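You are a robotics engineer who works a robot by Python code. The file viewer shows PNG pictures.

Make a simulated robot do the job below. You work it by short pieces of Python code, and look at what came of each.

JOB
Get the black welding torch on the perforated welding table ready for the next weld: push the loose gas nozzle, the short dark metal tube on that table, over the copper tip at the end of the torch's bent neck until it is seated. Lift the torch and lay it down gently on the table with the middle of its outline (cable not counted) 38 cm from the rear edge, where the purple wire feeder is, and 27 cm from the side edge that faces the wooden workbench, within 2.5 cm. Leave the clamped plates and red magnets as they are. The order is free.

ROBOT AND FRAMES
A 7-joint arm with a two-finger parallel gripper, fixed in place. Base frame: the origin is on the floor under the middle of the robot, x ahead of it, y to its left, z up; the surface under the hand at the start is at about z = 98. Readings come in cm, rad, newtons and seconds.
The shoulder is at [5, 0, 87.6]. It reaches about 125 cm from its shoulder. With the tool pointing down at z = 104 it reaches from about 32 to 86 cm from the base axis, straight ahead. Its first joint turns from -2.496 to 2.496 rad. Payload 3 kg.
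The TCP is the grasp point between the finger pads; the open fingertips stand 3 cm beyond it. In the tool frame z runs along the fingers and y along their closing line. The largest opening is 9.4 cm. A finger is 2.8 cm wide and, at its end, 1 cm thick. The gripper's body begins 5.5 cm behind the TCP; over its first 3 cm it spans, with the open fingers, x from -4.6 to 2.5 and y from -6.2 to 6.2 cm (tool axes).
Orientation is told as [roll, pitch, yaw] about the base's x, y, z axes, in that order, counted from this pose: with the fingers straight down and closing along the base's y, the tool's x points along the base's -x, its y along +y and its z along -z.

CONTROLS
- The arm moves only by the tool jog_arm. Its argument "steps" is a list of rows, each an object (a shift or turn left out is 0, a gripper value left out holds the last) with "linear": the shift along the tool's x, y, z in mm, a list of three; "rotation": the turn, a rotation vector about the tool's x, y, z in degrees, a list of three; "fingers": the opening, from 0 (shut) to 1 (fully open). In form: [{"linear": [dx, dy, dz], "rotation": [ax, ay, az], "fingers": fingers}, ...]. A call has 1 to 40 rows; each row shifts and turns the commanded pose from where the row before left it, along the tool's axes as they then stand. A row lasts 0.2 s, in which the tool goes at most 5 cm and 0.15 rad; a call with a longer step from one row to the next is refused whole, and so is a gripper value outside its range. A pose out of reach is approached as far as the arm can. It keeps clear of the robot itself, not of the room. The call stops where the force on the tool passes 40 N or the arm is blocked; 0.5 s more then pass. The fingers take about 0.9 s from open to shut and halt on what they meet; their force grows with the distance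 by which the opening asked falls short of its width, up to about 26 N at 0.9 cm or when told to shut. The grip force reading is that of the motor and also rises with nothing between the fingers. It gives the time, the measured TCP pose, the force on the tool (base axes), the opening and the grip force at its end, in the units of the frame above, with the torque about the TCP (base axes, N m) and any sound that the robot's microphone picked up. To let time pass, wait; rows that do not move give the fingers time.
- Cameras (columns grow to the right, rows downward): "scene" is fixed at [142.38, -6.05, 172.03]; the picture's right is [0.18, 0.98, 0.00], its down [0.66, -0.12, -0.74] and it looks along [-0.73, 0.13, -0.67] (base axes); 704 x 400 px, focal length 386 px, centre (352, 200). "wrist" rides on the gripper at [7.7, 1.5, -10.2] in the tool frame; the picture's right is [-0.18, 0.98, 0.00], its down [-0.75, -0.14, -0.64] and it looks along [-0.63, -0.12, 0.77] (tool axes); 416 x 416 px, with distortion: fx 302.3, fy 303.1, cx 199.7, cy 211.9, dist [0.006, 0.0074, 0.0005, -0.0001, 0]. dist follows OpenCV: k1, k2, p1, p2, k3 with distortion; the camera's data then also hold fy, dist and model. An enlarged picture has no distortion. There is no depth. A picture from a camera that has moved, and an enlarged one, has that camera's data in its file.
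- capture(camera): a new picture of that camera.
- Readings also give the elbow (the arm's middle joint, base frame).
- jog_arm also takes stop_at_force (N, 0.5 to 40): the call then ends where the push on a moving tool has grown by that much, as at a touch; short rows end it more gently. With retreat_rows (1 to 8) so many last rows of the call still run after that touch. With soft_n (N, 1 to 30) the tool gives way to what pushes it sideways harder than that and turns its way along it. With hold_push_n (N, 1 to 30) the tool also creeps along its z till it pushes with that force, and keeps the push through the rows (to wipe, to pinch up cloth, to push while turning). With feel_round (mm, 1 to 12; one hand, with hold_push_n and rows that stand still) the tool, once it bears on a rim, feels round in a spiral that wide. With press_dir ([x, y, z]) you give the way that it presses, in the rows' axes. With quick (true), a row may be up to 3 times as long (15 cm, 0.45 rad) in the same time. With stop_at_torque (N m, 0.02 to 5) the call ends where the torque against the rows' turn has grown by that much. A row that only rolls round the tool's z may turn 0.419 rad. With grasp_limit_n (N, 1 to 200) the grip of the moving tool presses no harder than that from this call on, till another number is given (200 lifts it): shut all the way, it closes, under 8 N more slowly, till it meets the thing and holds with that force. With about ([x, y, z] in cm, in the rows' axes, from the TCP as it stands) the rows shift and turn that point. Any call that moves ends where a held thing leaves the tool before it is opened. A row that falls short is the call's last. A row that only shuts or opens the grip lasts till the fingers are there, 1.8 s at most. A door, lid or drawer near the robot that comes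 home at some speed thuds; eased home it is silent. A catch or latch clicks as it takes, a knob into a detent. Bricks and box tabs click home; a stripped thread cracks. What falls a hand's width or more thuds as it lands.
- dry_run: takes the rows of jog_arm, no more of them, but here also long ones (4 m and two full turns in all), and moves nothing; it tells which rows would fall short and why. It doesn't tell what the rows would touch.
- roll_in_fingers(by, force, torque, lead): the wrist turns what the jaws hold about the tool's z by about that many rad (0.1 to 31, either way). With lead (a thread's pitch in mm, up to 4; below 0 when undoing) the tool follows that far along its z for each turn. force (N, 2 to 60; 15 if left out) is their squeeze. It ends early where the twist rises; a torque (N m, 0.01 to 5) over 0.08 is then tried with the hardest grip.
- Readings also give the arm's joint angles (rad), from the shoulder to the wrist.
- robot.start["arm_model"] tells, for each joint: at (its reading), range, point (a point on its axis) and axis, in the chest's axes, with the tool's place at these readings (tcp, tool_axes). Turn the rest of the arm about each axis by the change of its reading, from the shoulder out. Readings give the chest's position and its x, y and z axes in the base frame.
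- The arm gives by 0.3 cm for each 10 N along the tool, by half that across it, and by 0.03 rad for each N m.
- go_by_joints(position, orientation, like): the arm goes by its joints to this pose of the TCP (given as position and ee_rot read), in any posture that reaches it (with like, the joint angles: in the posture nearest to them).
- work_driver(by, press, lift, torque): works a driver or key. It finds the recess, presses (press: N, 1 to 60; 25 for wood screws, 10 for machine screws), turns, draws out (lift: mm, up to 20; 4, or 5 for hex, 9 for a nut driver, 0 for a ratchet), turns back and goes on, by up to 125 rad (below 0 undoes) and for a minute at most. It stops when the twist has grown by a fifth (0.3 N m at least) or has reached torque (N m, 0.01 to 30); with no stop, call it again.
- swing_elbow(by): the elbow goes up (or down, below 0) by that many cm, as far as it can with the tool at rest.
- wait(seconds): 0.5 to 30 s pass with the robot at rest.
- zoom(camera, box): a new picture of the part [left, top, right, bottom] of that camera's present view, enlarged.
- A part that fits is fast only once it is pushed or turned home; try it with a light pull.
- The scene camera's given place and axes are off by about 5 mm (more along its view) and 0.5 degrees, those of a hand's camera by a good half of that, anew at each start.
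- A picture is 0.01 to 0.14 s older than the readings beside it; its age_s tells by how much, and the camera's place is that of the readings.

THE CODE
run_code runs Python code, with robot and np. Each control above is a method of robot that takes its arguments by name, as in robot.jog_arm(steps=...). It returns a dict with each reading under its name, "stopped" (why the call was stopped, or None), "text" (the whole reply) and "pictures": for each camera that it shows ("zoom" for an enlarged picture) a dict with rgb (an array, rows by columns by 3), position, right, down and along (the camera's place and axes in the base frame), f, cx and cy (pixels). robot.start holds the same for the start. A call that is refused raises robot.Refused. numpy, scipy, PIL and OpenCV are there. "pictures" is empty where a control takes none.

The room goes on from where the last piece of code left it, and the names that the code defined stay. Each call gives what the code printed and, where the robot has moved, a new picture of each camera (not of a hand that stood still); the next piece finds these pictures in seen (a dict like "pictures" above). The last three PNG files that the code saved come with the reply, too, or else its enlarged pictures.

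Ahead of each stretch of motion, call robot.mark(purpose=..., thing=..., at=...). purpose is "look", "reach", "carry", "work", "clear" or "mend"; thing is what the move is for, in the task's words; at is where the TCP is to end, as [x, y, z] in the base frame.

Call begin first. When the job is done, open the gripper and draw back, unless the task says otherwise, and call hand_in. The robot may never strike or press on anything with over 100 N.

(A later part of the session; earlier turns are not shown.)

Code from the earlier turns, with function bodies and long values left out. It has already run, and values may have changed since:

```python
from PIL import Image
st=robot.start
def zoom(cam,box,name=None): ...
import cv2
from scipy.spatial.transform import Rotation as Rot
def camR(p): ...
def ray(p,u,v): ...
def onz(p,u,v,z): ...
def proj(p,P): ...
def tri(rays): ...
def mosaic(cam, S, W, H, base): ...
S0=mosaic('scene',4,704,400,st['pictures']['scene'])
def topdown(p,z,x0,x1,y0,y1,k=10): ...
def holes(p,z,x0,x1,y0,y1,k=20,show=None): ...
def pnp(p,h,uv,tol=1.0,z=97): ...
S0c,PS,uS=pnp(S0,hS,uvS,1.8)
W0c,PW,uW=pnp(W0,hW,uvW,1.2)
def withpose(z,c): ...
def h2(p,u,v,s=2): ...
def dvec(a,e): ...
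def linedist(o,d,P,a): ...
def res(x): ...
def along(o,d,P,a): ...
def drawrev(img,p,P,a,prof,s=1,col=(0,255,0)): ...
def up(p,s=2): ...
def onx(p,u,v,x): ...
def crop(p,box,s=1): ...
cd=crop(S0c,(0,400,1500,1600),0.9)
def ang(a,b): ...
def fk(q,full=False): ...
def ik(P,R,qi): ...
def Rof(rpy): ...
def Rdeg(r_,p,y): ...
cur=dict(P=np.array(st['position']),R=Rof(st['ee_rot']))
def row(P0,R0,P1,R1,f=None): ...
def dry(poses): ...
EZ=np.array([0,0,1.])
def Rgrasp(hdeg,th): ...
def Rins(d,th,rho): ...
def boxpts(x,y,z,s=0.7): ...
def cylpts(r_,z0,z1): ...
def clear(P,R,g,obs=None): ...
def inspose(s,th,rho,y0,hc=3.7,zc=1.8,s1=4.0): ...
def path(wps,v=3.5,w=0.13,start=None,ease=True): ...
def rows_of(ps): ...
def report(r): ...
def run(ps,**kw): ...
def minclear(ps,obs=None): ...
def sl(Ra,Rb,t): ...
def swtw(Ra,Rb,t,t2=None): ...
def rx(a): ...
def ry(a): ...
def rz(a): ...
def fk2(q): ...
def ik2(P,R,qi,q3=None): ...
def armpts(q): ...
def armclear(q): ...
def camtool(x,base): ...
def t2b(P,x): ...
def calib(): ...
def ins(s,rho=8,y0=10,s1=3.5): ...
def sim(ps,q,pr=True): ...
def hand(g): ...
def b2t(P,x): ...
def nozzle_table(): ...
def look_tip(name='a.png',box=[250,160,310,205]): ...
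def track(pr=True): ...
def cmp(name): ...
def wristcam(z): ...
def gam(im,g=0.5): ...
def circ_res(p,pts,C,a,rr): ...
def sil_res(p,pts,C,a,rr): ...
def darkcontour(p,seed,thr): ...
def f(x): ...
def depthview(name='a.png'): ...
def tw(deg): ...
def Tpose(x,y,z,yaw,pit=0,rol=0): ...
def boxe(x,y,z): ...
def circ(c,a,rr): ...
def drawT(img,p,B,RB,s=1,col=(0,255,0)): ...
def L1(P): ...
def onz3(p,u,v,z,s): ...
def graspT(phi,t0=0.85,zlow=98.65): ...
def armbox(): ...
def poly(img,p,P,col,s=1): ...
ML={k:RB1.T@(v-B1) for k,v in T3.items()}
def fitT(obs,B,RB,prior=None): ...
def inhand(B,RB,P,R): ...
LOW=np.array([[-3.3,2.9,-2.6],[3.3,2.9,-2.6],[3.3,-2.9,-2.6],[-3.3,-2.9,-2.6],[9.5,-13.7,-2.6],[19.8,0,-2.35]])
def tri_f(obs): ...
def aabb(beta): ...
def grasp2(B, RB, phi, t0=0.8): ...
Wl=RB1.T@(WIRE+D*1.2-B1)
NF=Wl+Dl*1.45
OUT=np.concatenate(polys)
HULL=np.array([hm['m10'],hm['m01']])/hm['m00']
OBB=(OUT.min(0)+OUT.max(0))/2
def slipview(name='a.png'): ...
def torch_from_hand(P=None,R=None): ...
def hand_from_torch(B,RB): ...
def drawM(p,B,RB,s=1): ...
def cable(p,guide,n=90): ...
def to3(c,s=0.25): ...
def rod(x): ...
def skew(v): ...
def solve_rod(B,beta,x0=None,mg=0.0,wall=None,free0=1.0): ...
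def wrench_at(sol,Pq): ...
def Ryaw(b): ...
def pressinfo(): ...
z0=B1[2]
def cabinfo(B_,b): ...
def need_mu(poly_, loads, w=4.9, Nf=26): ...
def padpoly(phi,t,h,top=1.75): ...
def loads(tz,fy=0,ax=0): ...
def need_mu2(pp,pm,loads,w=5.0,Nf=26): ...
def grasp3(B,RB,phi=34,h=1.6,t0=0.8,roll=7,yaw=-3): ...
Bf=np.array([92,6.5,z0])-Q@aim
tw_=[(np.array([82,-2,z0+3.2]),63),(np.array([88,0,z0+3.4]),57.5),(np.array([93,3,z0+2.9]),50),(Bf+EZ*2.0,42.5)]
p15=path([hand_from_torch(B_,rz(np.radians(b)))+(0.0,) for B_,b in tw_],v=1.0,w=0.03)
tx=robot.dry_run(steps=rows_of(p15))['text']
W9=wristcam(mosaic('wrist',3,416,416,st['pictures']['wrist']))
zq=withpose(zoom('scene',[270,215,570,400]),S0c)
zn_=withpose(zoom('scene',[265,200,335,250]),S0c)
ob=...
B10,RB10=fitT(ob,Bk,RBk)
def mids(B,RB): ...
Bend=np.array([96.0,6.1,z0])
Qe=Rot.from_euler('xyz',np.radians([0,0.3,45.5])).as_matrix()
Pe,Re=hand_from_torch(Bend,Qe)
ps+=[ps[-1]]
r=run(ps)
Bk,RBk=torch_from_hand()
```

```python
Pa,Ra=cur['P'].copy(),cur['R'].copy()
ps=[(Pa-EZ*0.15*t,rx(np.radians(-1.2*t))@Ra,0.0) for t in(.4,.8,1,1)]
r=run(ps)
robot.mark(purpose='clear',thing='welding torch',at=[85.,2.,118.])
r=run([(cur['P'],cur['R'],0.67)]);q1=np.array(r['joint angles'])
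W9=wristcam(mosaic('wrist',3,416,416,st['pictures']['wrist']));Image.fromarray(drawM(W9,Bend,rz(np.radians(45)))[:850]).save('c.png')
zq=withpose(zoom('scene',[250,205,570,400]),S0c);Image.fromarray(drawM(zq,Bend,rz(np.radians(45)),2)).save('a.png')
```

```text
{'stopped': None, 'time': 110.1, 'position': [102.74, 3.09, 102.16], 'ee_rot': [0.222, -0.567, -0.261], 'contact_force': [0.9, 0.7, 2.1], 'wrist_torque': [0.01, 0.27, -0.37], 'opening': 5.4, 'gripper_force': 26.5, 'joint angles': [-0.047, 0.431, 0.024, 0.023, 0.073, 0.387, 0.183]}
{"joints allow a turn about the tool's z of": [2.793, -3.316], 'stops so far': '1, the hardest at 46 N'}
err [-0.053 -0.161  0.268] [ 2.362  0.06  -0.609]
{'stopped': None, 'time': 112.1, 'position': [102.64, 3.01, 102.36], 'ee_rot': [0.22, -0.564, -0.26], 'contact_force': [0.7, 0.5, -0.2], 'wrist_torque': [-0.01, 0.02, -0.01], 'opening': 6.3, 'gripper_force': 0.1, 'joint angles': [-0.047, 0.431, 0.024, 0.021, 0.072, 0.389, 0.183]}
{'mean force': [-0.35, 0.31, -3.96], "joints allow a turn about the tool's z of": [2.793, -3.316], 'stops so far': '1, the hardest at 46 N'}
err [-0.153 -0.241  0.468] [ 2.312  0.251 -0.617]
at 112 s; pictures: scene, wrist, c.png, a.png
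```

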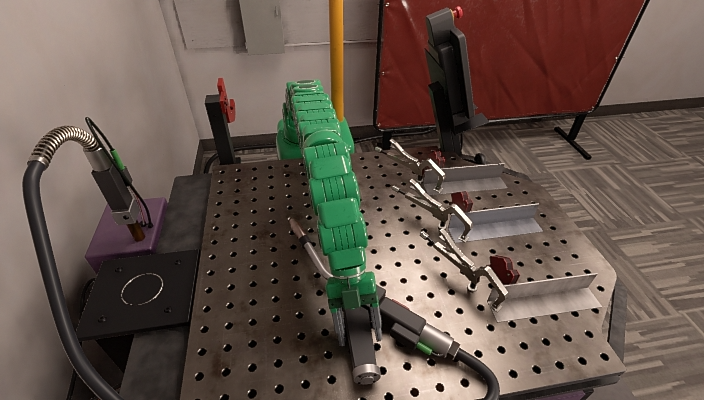

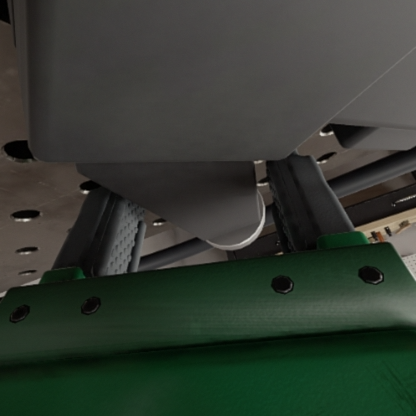

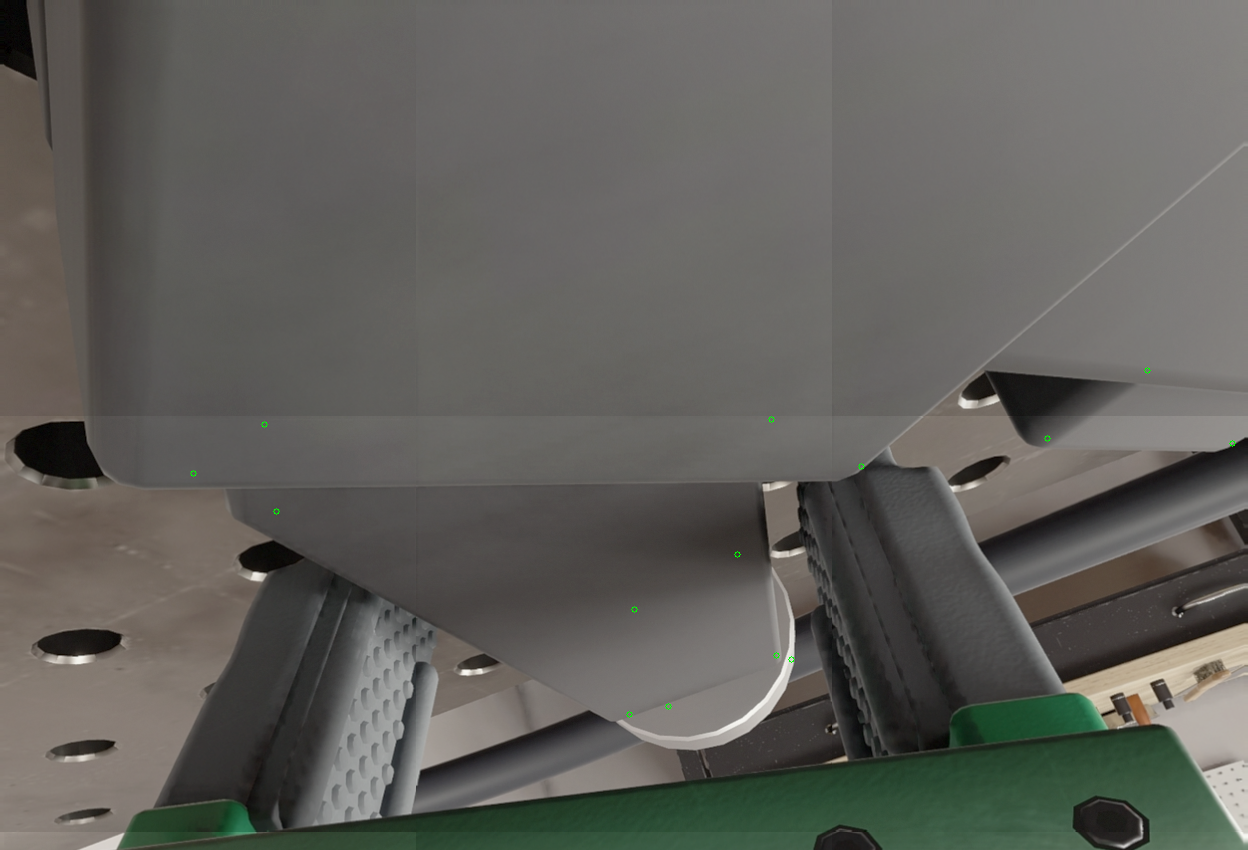

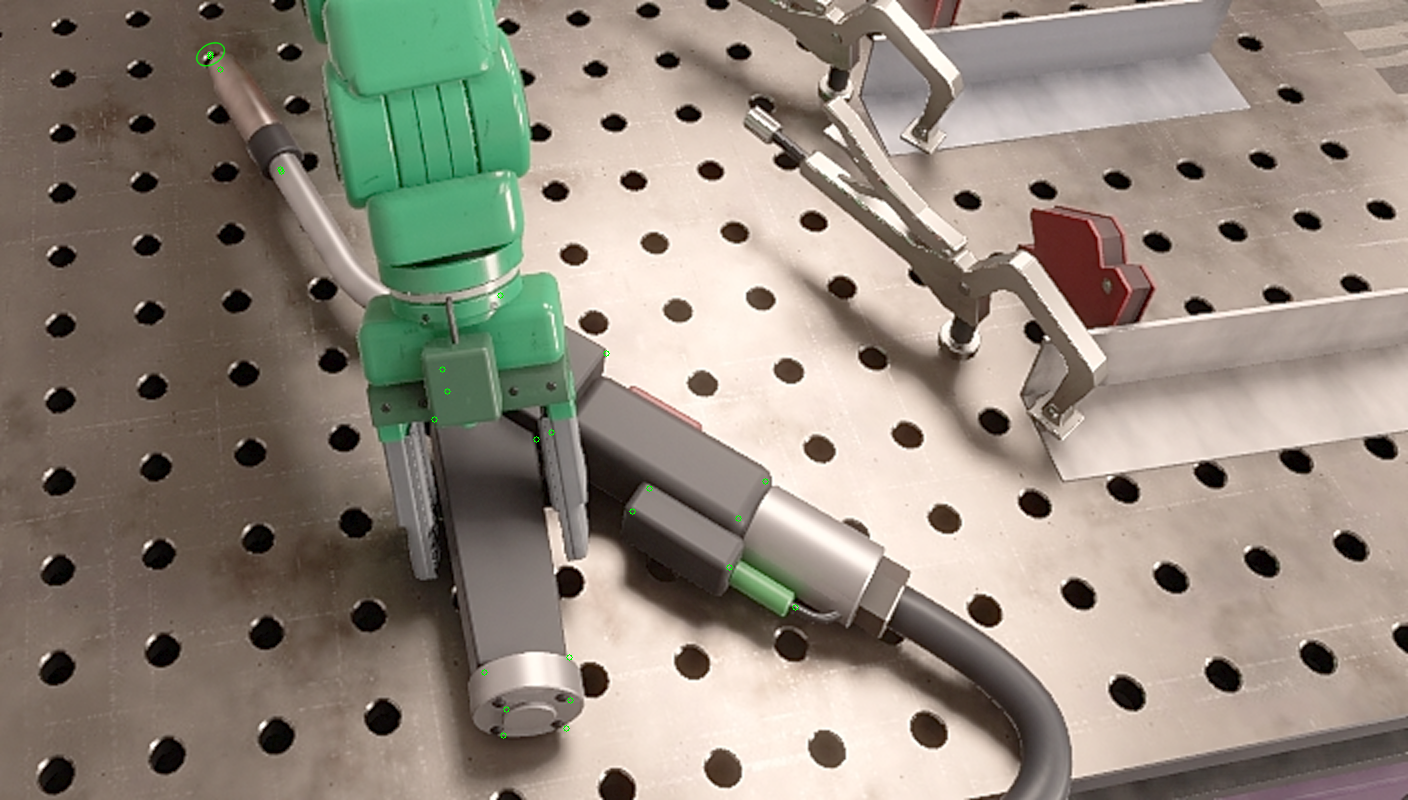

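```python
print({k:(np.round(v,3) if hasattr(v,'shape') else v) for k,v in cur.items()})
from PIL import Image
w=robot.capture(camera='wrist')['pictures']['wrist']
Image.fromarray(w['rgb']).resize((832,832),Image.LANCZOS).save('w.png')
s=robot.capture(camera='scene')['pictures']['scene']
Image.fromarray(s['rgb']).resize((1408,800),Image.LANCZOS).save('s.png')
```

```text
{'P': array([102.793,   3.251, 101.892]), 'R': array([[-0.817,  0.127,  0.563],
       [ 0.187,  0.981,  0.05 ],
       [-0.546,  0.146, -0.825]]), 'f': 0.67, 'Pm': array([102.64,   3.01, 102.36]), 'Rm': array([[-0.817,  0.138,  0.56 ],
       [ 0.217,  0.973,  0.077],
       [-0.535,  0.184, -0.825]])}
at 112 s; pictures: w.png, s.png
```

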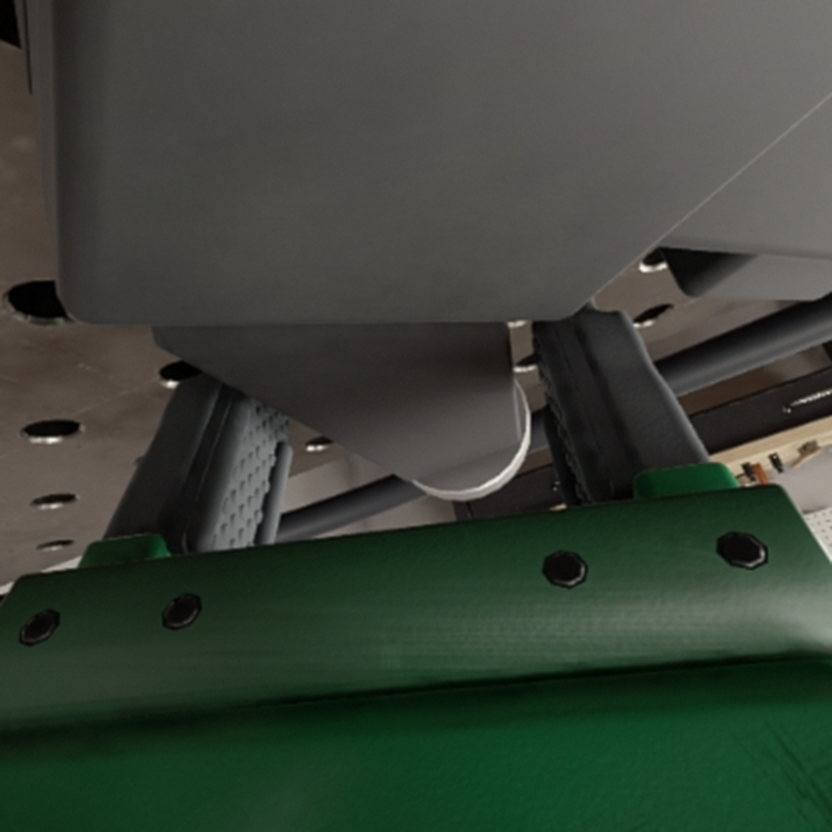

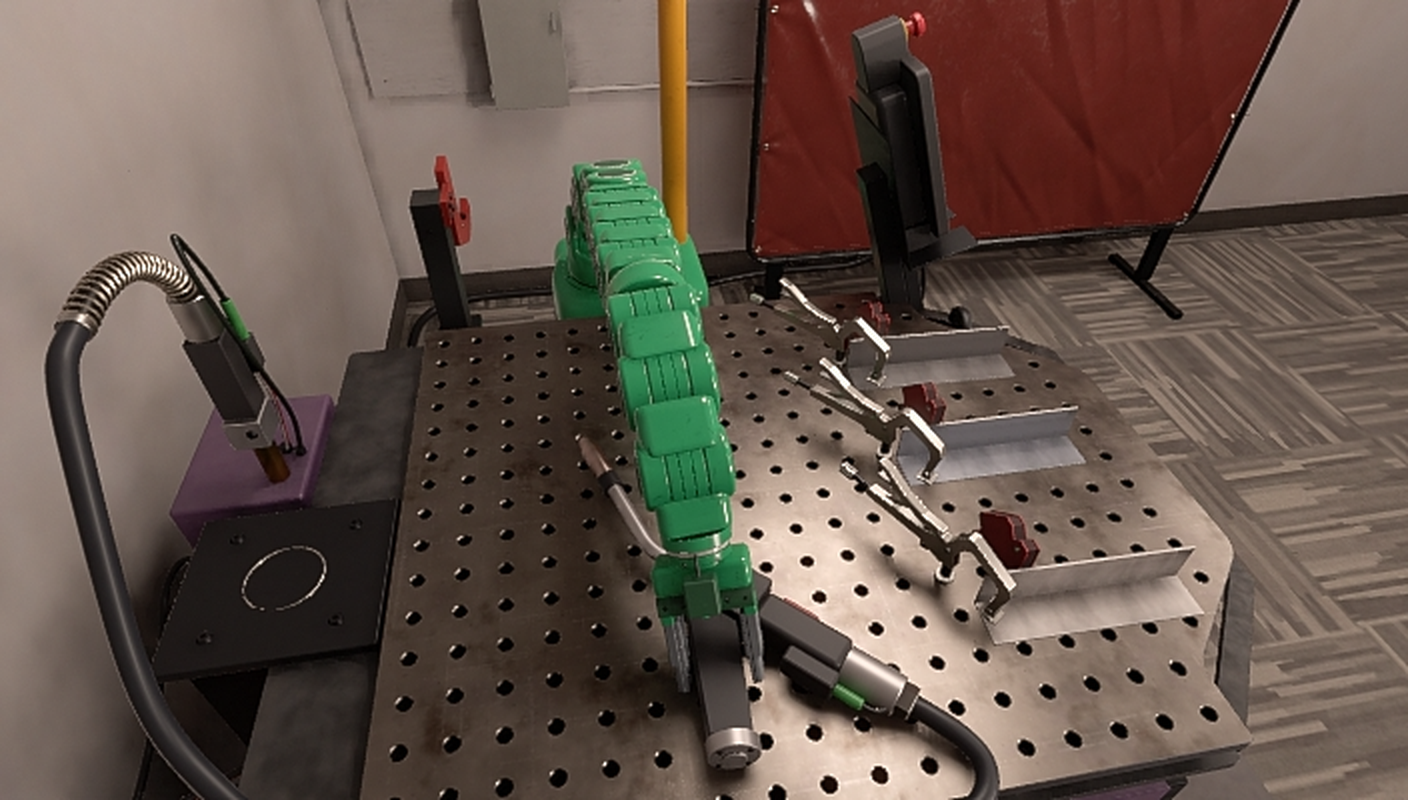

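```python
cur.update(P=cur['Pm'],R=cur['Rm'])
P0,R0=cur['P'].copy(),cur['R'].copy()
P1=P0+1.6*EZ
P2=P1+4.5*EZ-3.0*R0[:,2]
Pe=np.array([85,2,120.])
ps=path([(P1,R0,.67),(P2,R0,.67),(Pe,R0,1.0)],v=3.0)
for p in ps: print(np.round(p[0],2),round(p[2],2))
d=robot.dry_run(steps=rows_of(ps));print(d['text'])
```

```text
[102.64   3.01 103.29] 0.67
[102.58   3.   105.15] 0.67
[102.06   2.92 107.89] 0.67
[101.15   2.8  110.52] 0.67
[ 99.7    2.67 112.9 ] 0.72
[ 97.76   2.55 114.9 ] 0.78
[ 95.51   2.44 116.54] 0.83
[ 93.05   2.32 117.85] 0.88
[ 90.45   2.21 118.85] 0.92
[ 87.75   2.11 119.56] 0.96
[ 85.92   2.03 119.88] 0.99
[ 85.   2. 120.] 1.0
every row is in reach
at 112 s; pictures: scene, wrist
```

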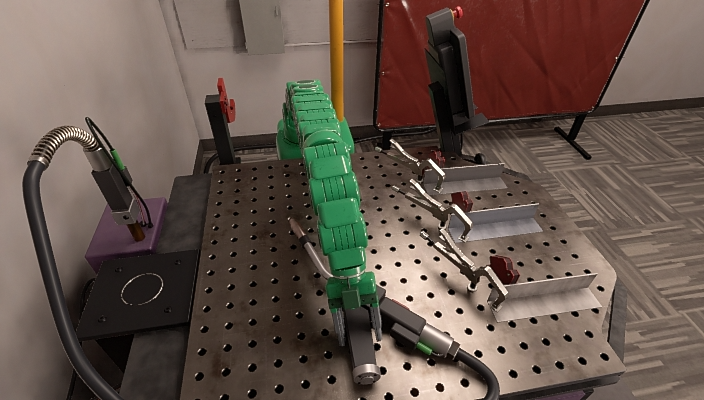

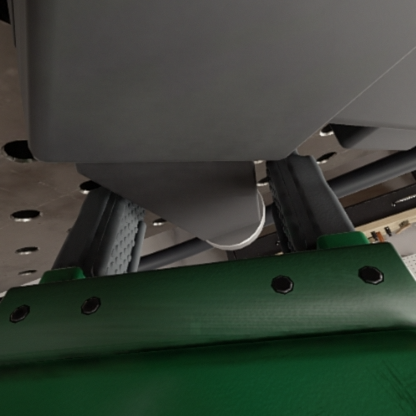

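```python
U=EZ-0.8*(EZ@R0[:,1])*R0[:,1]
P1=P0+1.6*U
P2=P1+4.5*U-3.0*R0[:,2]
Pe=np.array([85,2,120.])
ps=path([(P1,R0,.67),(P2,R0,.67),(Pe,R0,1.0)],v=3.0)
robot.mark(purpose='clear',thing='black welding torch',at=[85,2,120])
r=run(ps)
```

```text
{'stopped': None, 'time': 114.8, 'position': [85.11, 2.38, 119.29], 'ee_rot': [0.197, -0.58, -0.241], 'contact_force': [0.7, 0.1, 0.4], 'wrist_torque': [0.01, 0.02, -0.01], 'opening': 9.37, 'gripper_force': 0.1, 'joint angles': [-0.038, 0.195, 0.019, 0.255, 0.033, 0.311, 0.178]}
{"joints allow a turn about the tool's z of": [2.793, -3.142], 'stops so far': '1, the hardest at 46 N'}
err [ 0.11  0.38 -0.71] [-1.301 -0.613  0.375]
at 115 s; pictures: scene, wrist
```

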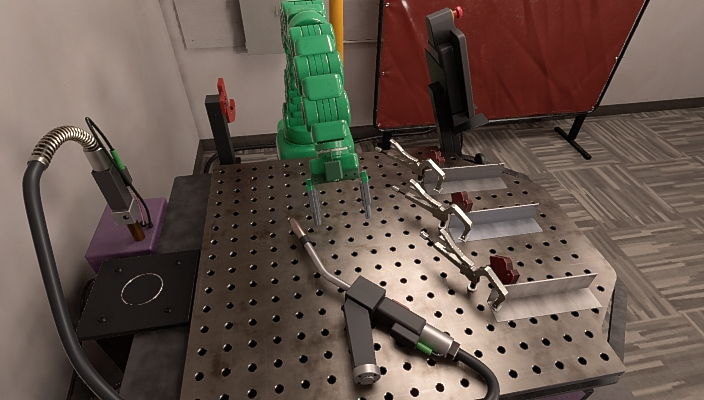

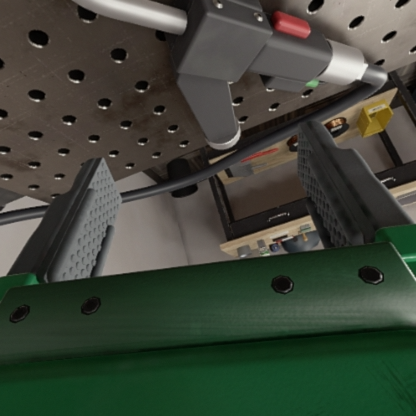

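```python
SE=mosaic('scene',4,704,400,st['pictures']['scene'])
SEc=withpose(SE,S0c)
td=gam(topdown(SEc,100.2,60,125,-36,45,k=14),.75)
Image.fromarray(td).save('td.png')
a=S0['rgb'][480:1400,1450:2500];b=SE['rgb'][480:1400,1450:2500]
df=np.clip(np.abs(a.astype(int)-b.astype(int))*3,0,255).astype(np.uint8)
Image.fromarray(np.hstack([a,b,df])).resize((2100,613)).save('cmp.png')
z=zoom('scene',[262,205,350,255])
Image.fromarray(gam(up(z,2),.7)).save('noz.png')
print(ML.keys()); print(OUT)
```

```text
dict_keys(['blk1', 'blk2', 'blk3', 'blk4', 'bod2', 'bod3', 'arm1', 'arm5', 'arm4', 'arm3', 'sb2', 'sb3', 'h1', 'h2', 'h3', 'h4', 'green', 'sb1', 'crotch', 'colr', 'nfront', 'NF0', 'COL', 'NFs'])
[[ -3.4    -2.95 ]
 [  3.4    -2.95 ]
 [  3.4     2.95 ]
 [ -3.4     2.95 ]
 [  3.4    -2.   ]
 [ 19.9    -2.   ]
 [ 21.4    -1.7  ]
 [ 21.4     1.7  ]
 [ 19.9     2.   ]
 [  3.4     2.   ]
 [  8.4    -3.8  ]
 [ 14.1    -3.8  ]
 [ 14.1    -2.   ]
 [  8.4    -2.   ]
 [ -2.56   -2.95 ]
 [  2.7    -2.95 ]
 [ 10.05  -11.6  ]
 [  7.25  -14.35 ]
 [ -2.2    -5.05 ]
 [ 11.768 -12.222]
 [  8.092 -15.898]
 [  6.961 -14.767]
 [ 10.637 -11.091]
 [-28.336   9.303]
 [-29.175   7.598]
 [-27.513   6.446]
 [-20.828   3.046]
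 [-19.636   5.468]
 [-26.409   8.689]
 [-19.835   5.064]
 [-20.63    3.449]
 [-11.5    -0.9  ]
 [ -3.4    -0.9  ]
 [ -3.4     0.9  ]
 [-11.1     0.9  ]]
at 115 s; pictures: td.png, noz.png
```

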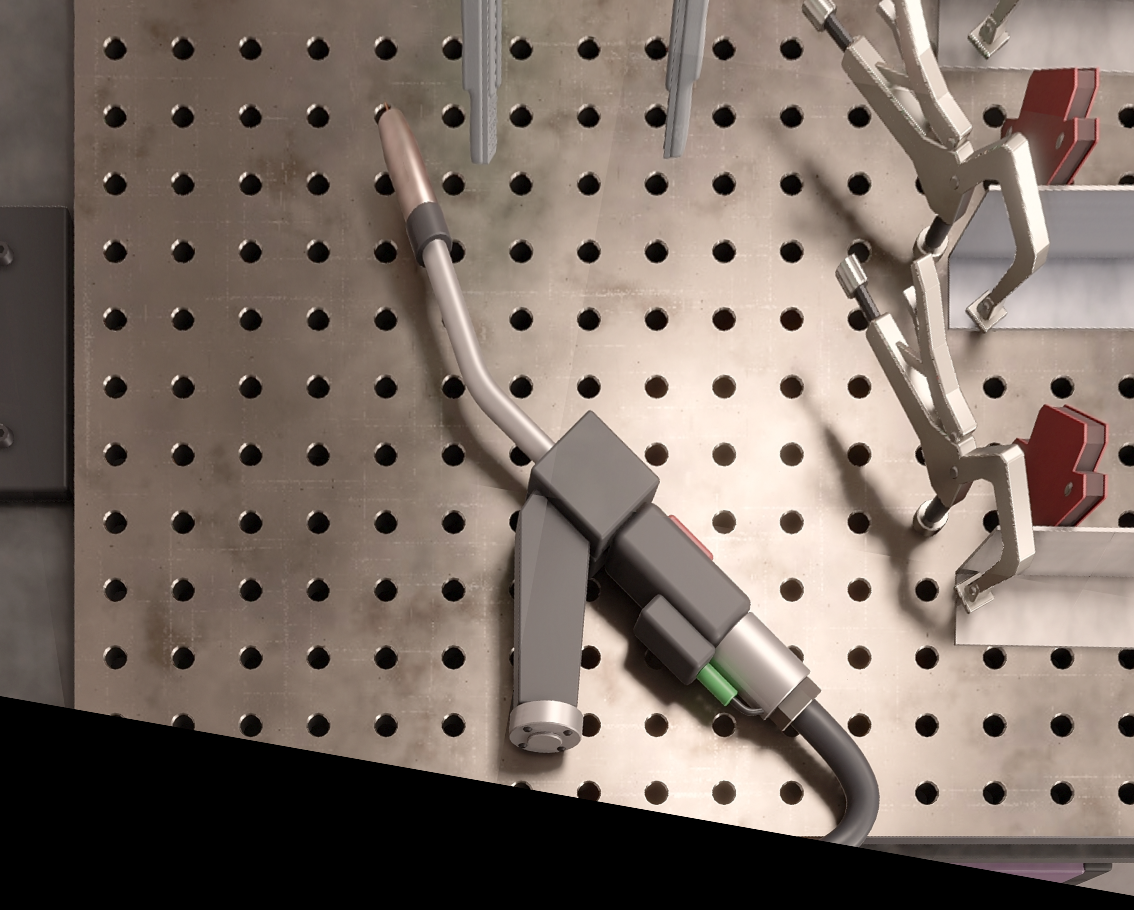

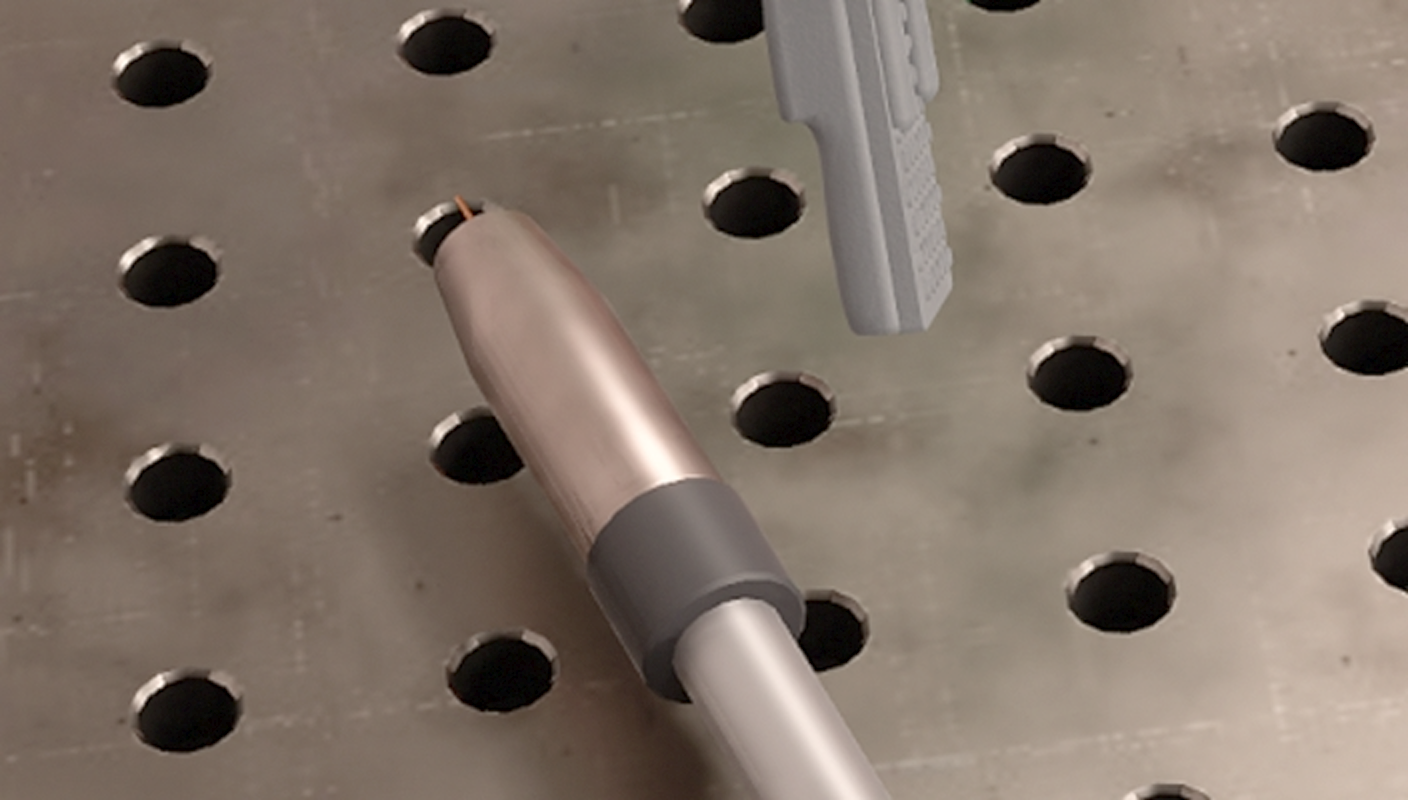

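View /tmp/cmp.png

```text
The path /tmp/cmp.png does not exist. Please provide a valid path.
```

```python
import os;print(os.getcwd())
Image.fromarray(np.hstack([a,b,df])).resize((1575,460)).save('cmp.png')
for k,v in ML.items():print(k,np.round(v,2))
B1=np.array([95.8,6.05,100.24]);RB1=Rot.from_euler('z',44,degrees=True).as_matrix()
z1=withpose(zoom('scene',[310,265,486,395]),S0c)
print(z1['rgb'].shape)
Image.fromarray(drawM(z1,B1,RB1,2)).save('o1.png')
wz=zoom('wrist',[40,0,416,200]);print(wz['rgb'].shape)
Image.fromarray(drawM(wz,B1,RB1,3)).save('o2.png')
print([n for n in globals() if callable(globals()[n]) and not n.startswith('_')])
```

```text
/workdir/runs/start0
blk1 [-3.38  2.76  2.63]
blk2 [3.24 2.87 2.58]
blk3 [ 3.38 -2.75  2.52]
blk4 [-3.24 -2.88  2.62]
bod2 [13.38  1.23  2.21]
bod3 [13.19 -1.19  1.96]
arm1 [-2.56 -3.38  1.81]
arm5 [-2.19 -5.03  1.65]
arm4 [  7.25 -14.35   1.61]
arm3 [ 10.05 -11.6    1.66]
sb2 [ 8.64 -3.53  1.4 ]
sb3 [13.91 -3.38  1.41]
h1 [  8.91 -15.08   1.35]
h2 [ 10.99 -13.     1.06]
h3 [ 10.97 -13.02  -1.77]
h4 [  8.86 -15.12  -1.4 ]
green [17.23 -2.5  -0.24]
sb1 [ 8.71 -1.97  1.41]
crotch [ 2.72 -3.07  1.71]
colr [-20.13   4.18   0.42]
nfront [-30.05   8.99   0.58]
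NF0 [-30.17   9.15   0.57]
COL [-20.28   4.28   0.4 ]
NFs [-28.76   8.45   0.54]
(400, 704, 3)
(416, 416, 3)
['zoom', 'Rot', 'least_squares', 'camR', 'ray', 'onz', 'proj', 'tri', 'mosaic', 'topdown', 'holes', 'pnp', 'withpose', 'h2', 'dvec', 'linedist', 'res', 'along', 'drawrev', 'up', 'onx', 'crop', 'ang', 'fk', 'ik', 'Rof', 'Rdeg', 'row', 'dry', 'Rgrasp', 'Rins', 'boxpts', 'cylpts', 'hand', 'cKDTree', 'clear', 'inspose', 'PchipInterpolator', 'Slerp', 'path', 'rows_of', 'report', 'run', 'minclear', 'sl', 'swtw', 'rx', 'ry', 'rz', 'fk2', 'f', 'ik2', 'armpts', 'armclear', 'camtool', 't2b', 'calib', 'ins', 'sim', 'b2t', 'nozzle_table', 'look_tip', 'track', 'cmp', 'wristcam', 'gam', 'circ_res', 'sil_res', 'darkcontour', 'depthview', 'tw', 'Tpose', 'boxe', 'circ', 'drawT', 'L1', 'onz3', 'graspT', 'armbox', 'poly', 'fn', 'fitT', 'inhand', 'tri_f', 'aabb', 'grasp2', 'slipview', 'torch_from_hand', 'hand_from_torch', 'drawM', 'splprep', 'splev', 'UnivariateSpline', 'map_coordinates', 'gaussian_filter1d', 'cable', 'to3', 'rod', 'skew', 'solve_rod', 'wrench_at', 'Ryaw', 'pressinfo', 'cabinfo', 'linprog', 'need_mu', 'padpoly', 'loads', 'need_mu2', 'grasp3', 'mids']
at 115 s; pictures: cmp.png, o1.png, o2.png
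```

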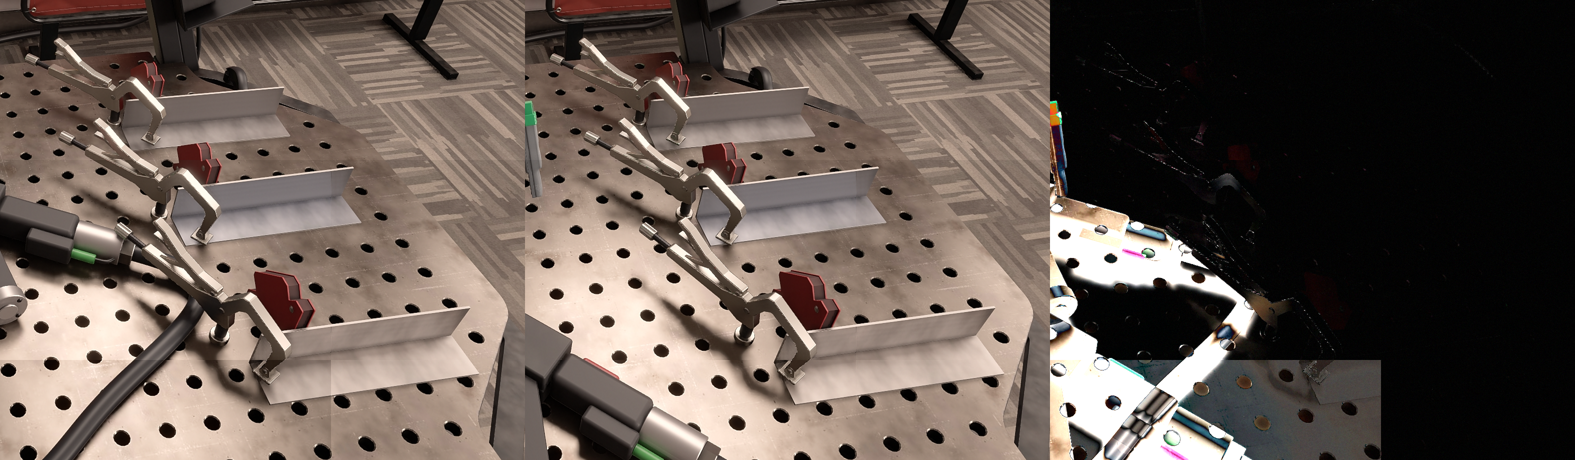

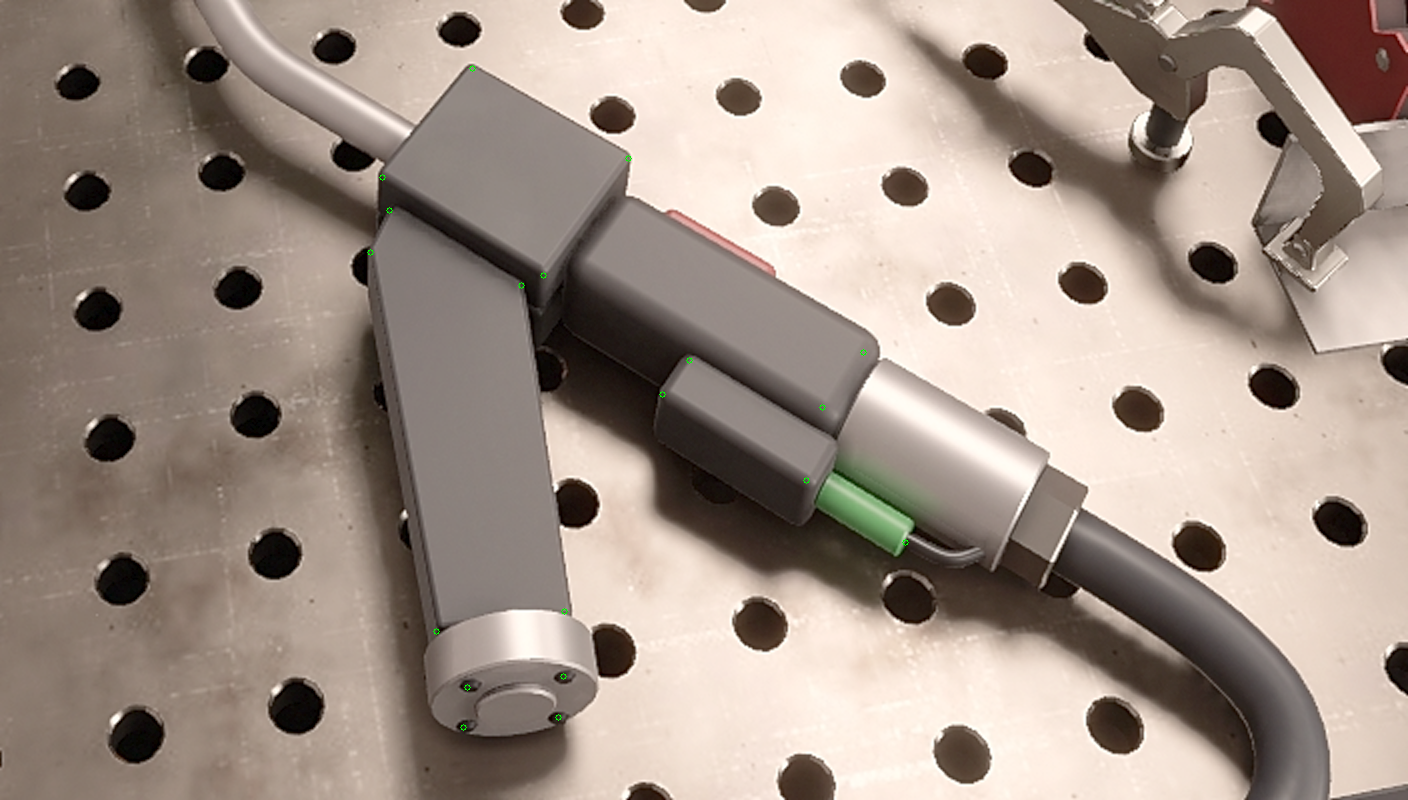

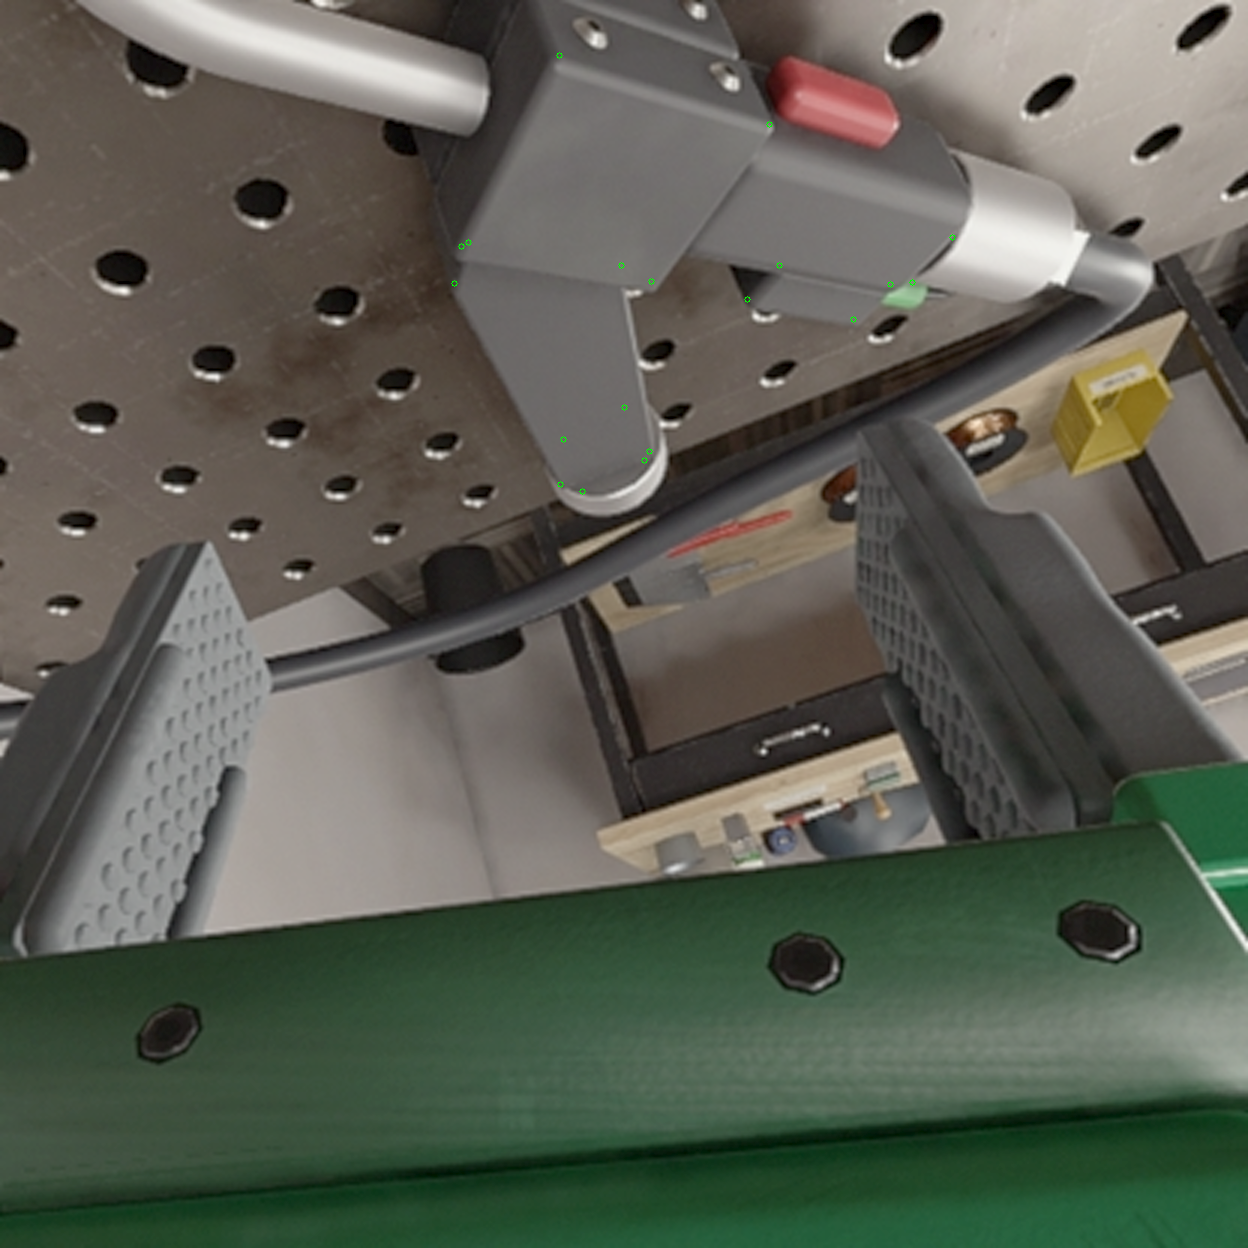

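```python
z2=withpose(zoom('scene',[262,205,350,255]),S0c)
Image.fromarray(drawM(z2,B1,RB1,2)).save('o1.png')
mids(B1,RB1)
W=B1+np.c_[OUT,np.zeros(len(OUT))]@RB1.T;print(W.min(0),W.max(0))
td2=gam(topdown(SEc,97.6,60,125,-36,45,k=14),.75)
td2=np.ascontiguousarray(td2)
def px(x,y):return (int(round((y+36)*14)),int(round((x-60)*14)))
cv2.line(td2,px(118.9,-36),px(118.9,45),(0,255,0),1);cv2.line(td2,px(60,-31.55),px(125,-31.55),(0,255,0),1)
for q in W: cv2.circle(td2,px(q[0],q[1]),2,(0,0,255),-1)
cv2.circle(td2,px(91.9,6.45),35,(255,0,0),1)
Image.fromarray(td2).save('td.png')
```

```text
box from rear 38.2 from side 28.0
box+wire from rear 38.2 from side 28.6
startbox from rear 37.4 from side 25.8
ownbox from rear 32.5 from side 23.6
hull from rear 36.3 from side 22.1
[ 68.955  -8.751 100.24 ] [112.755  22.139 100.24 ]
at 115 s; pictures: o1.png, td.png
```

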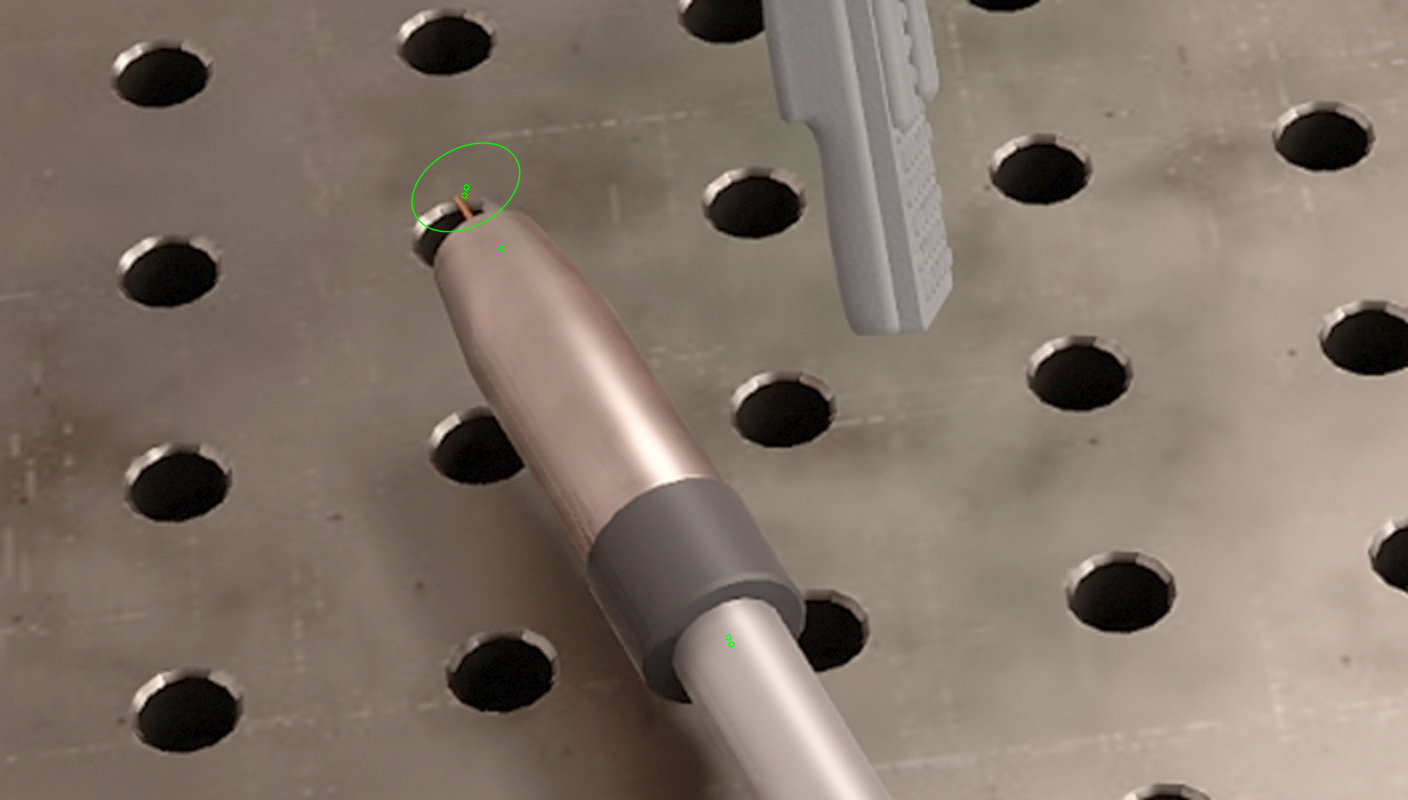

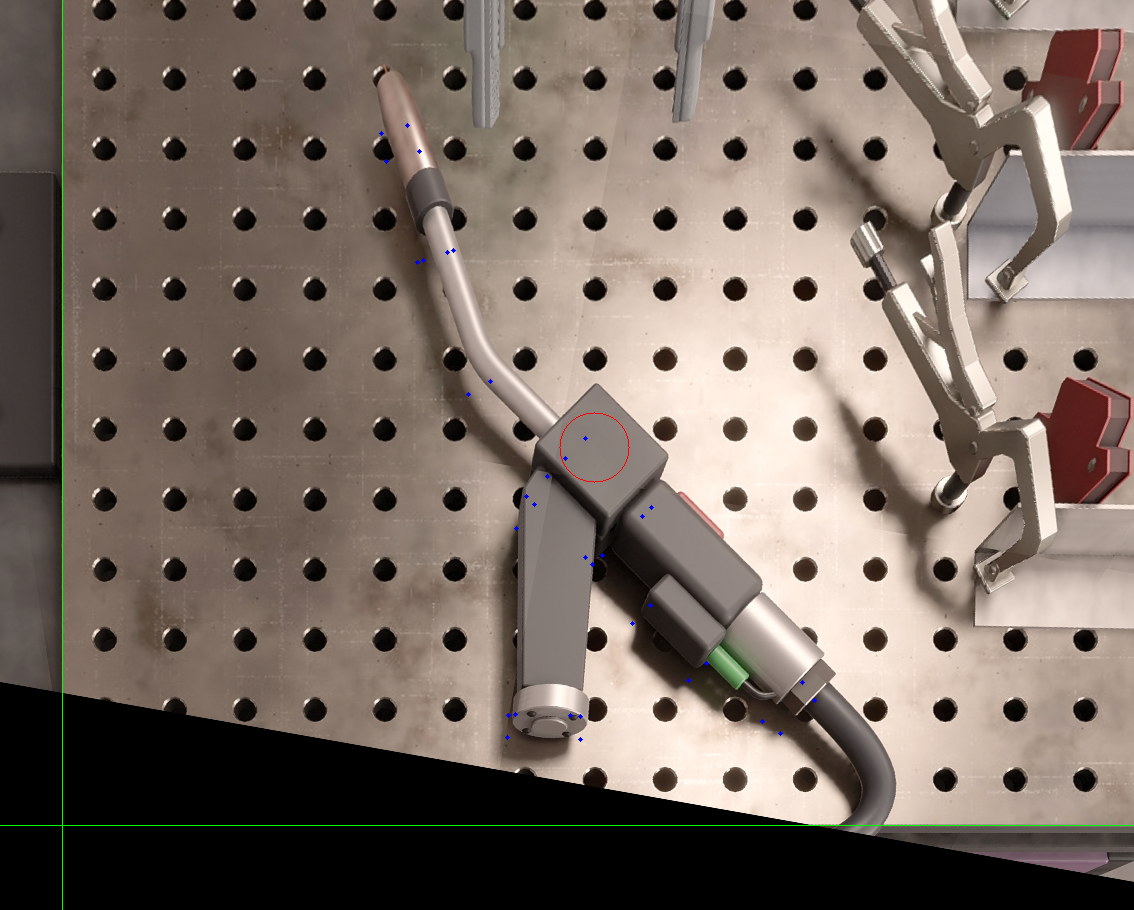

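Request:
hand_in()

```text
Handed in.
```

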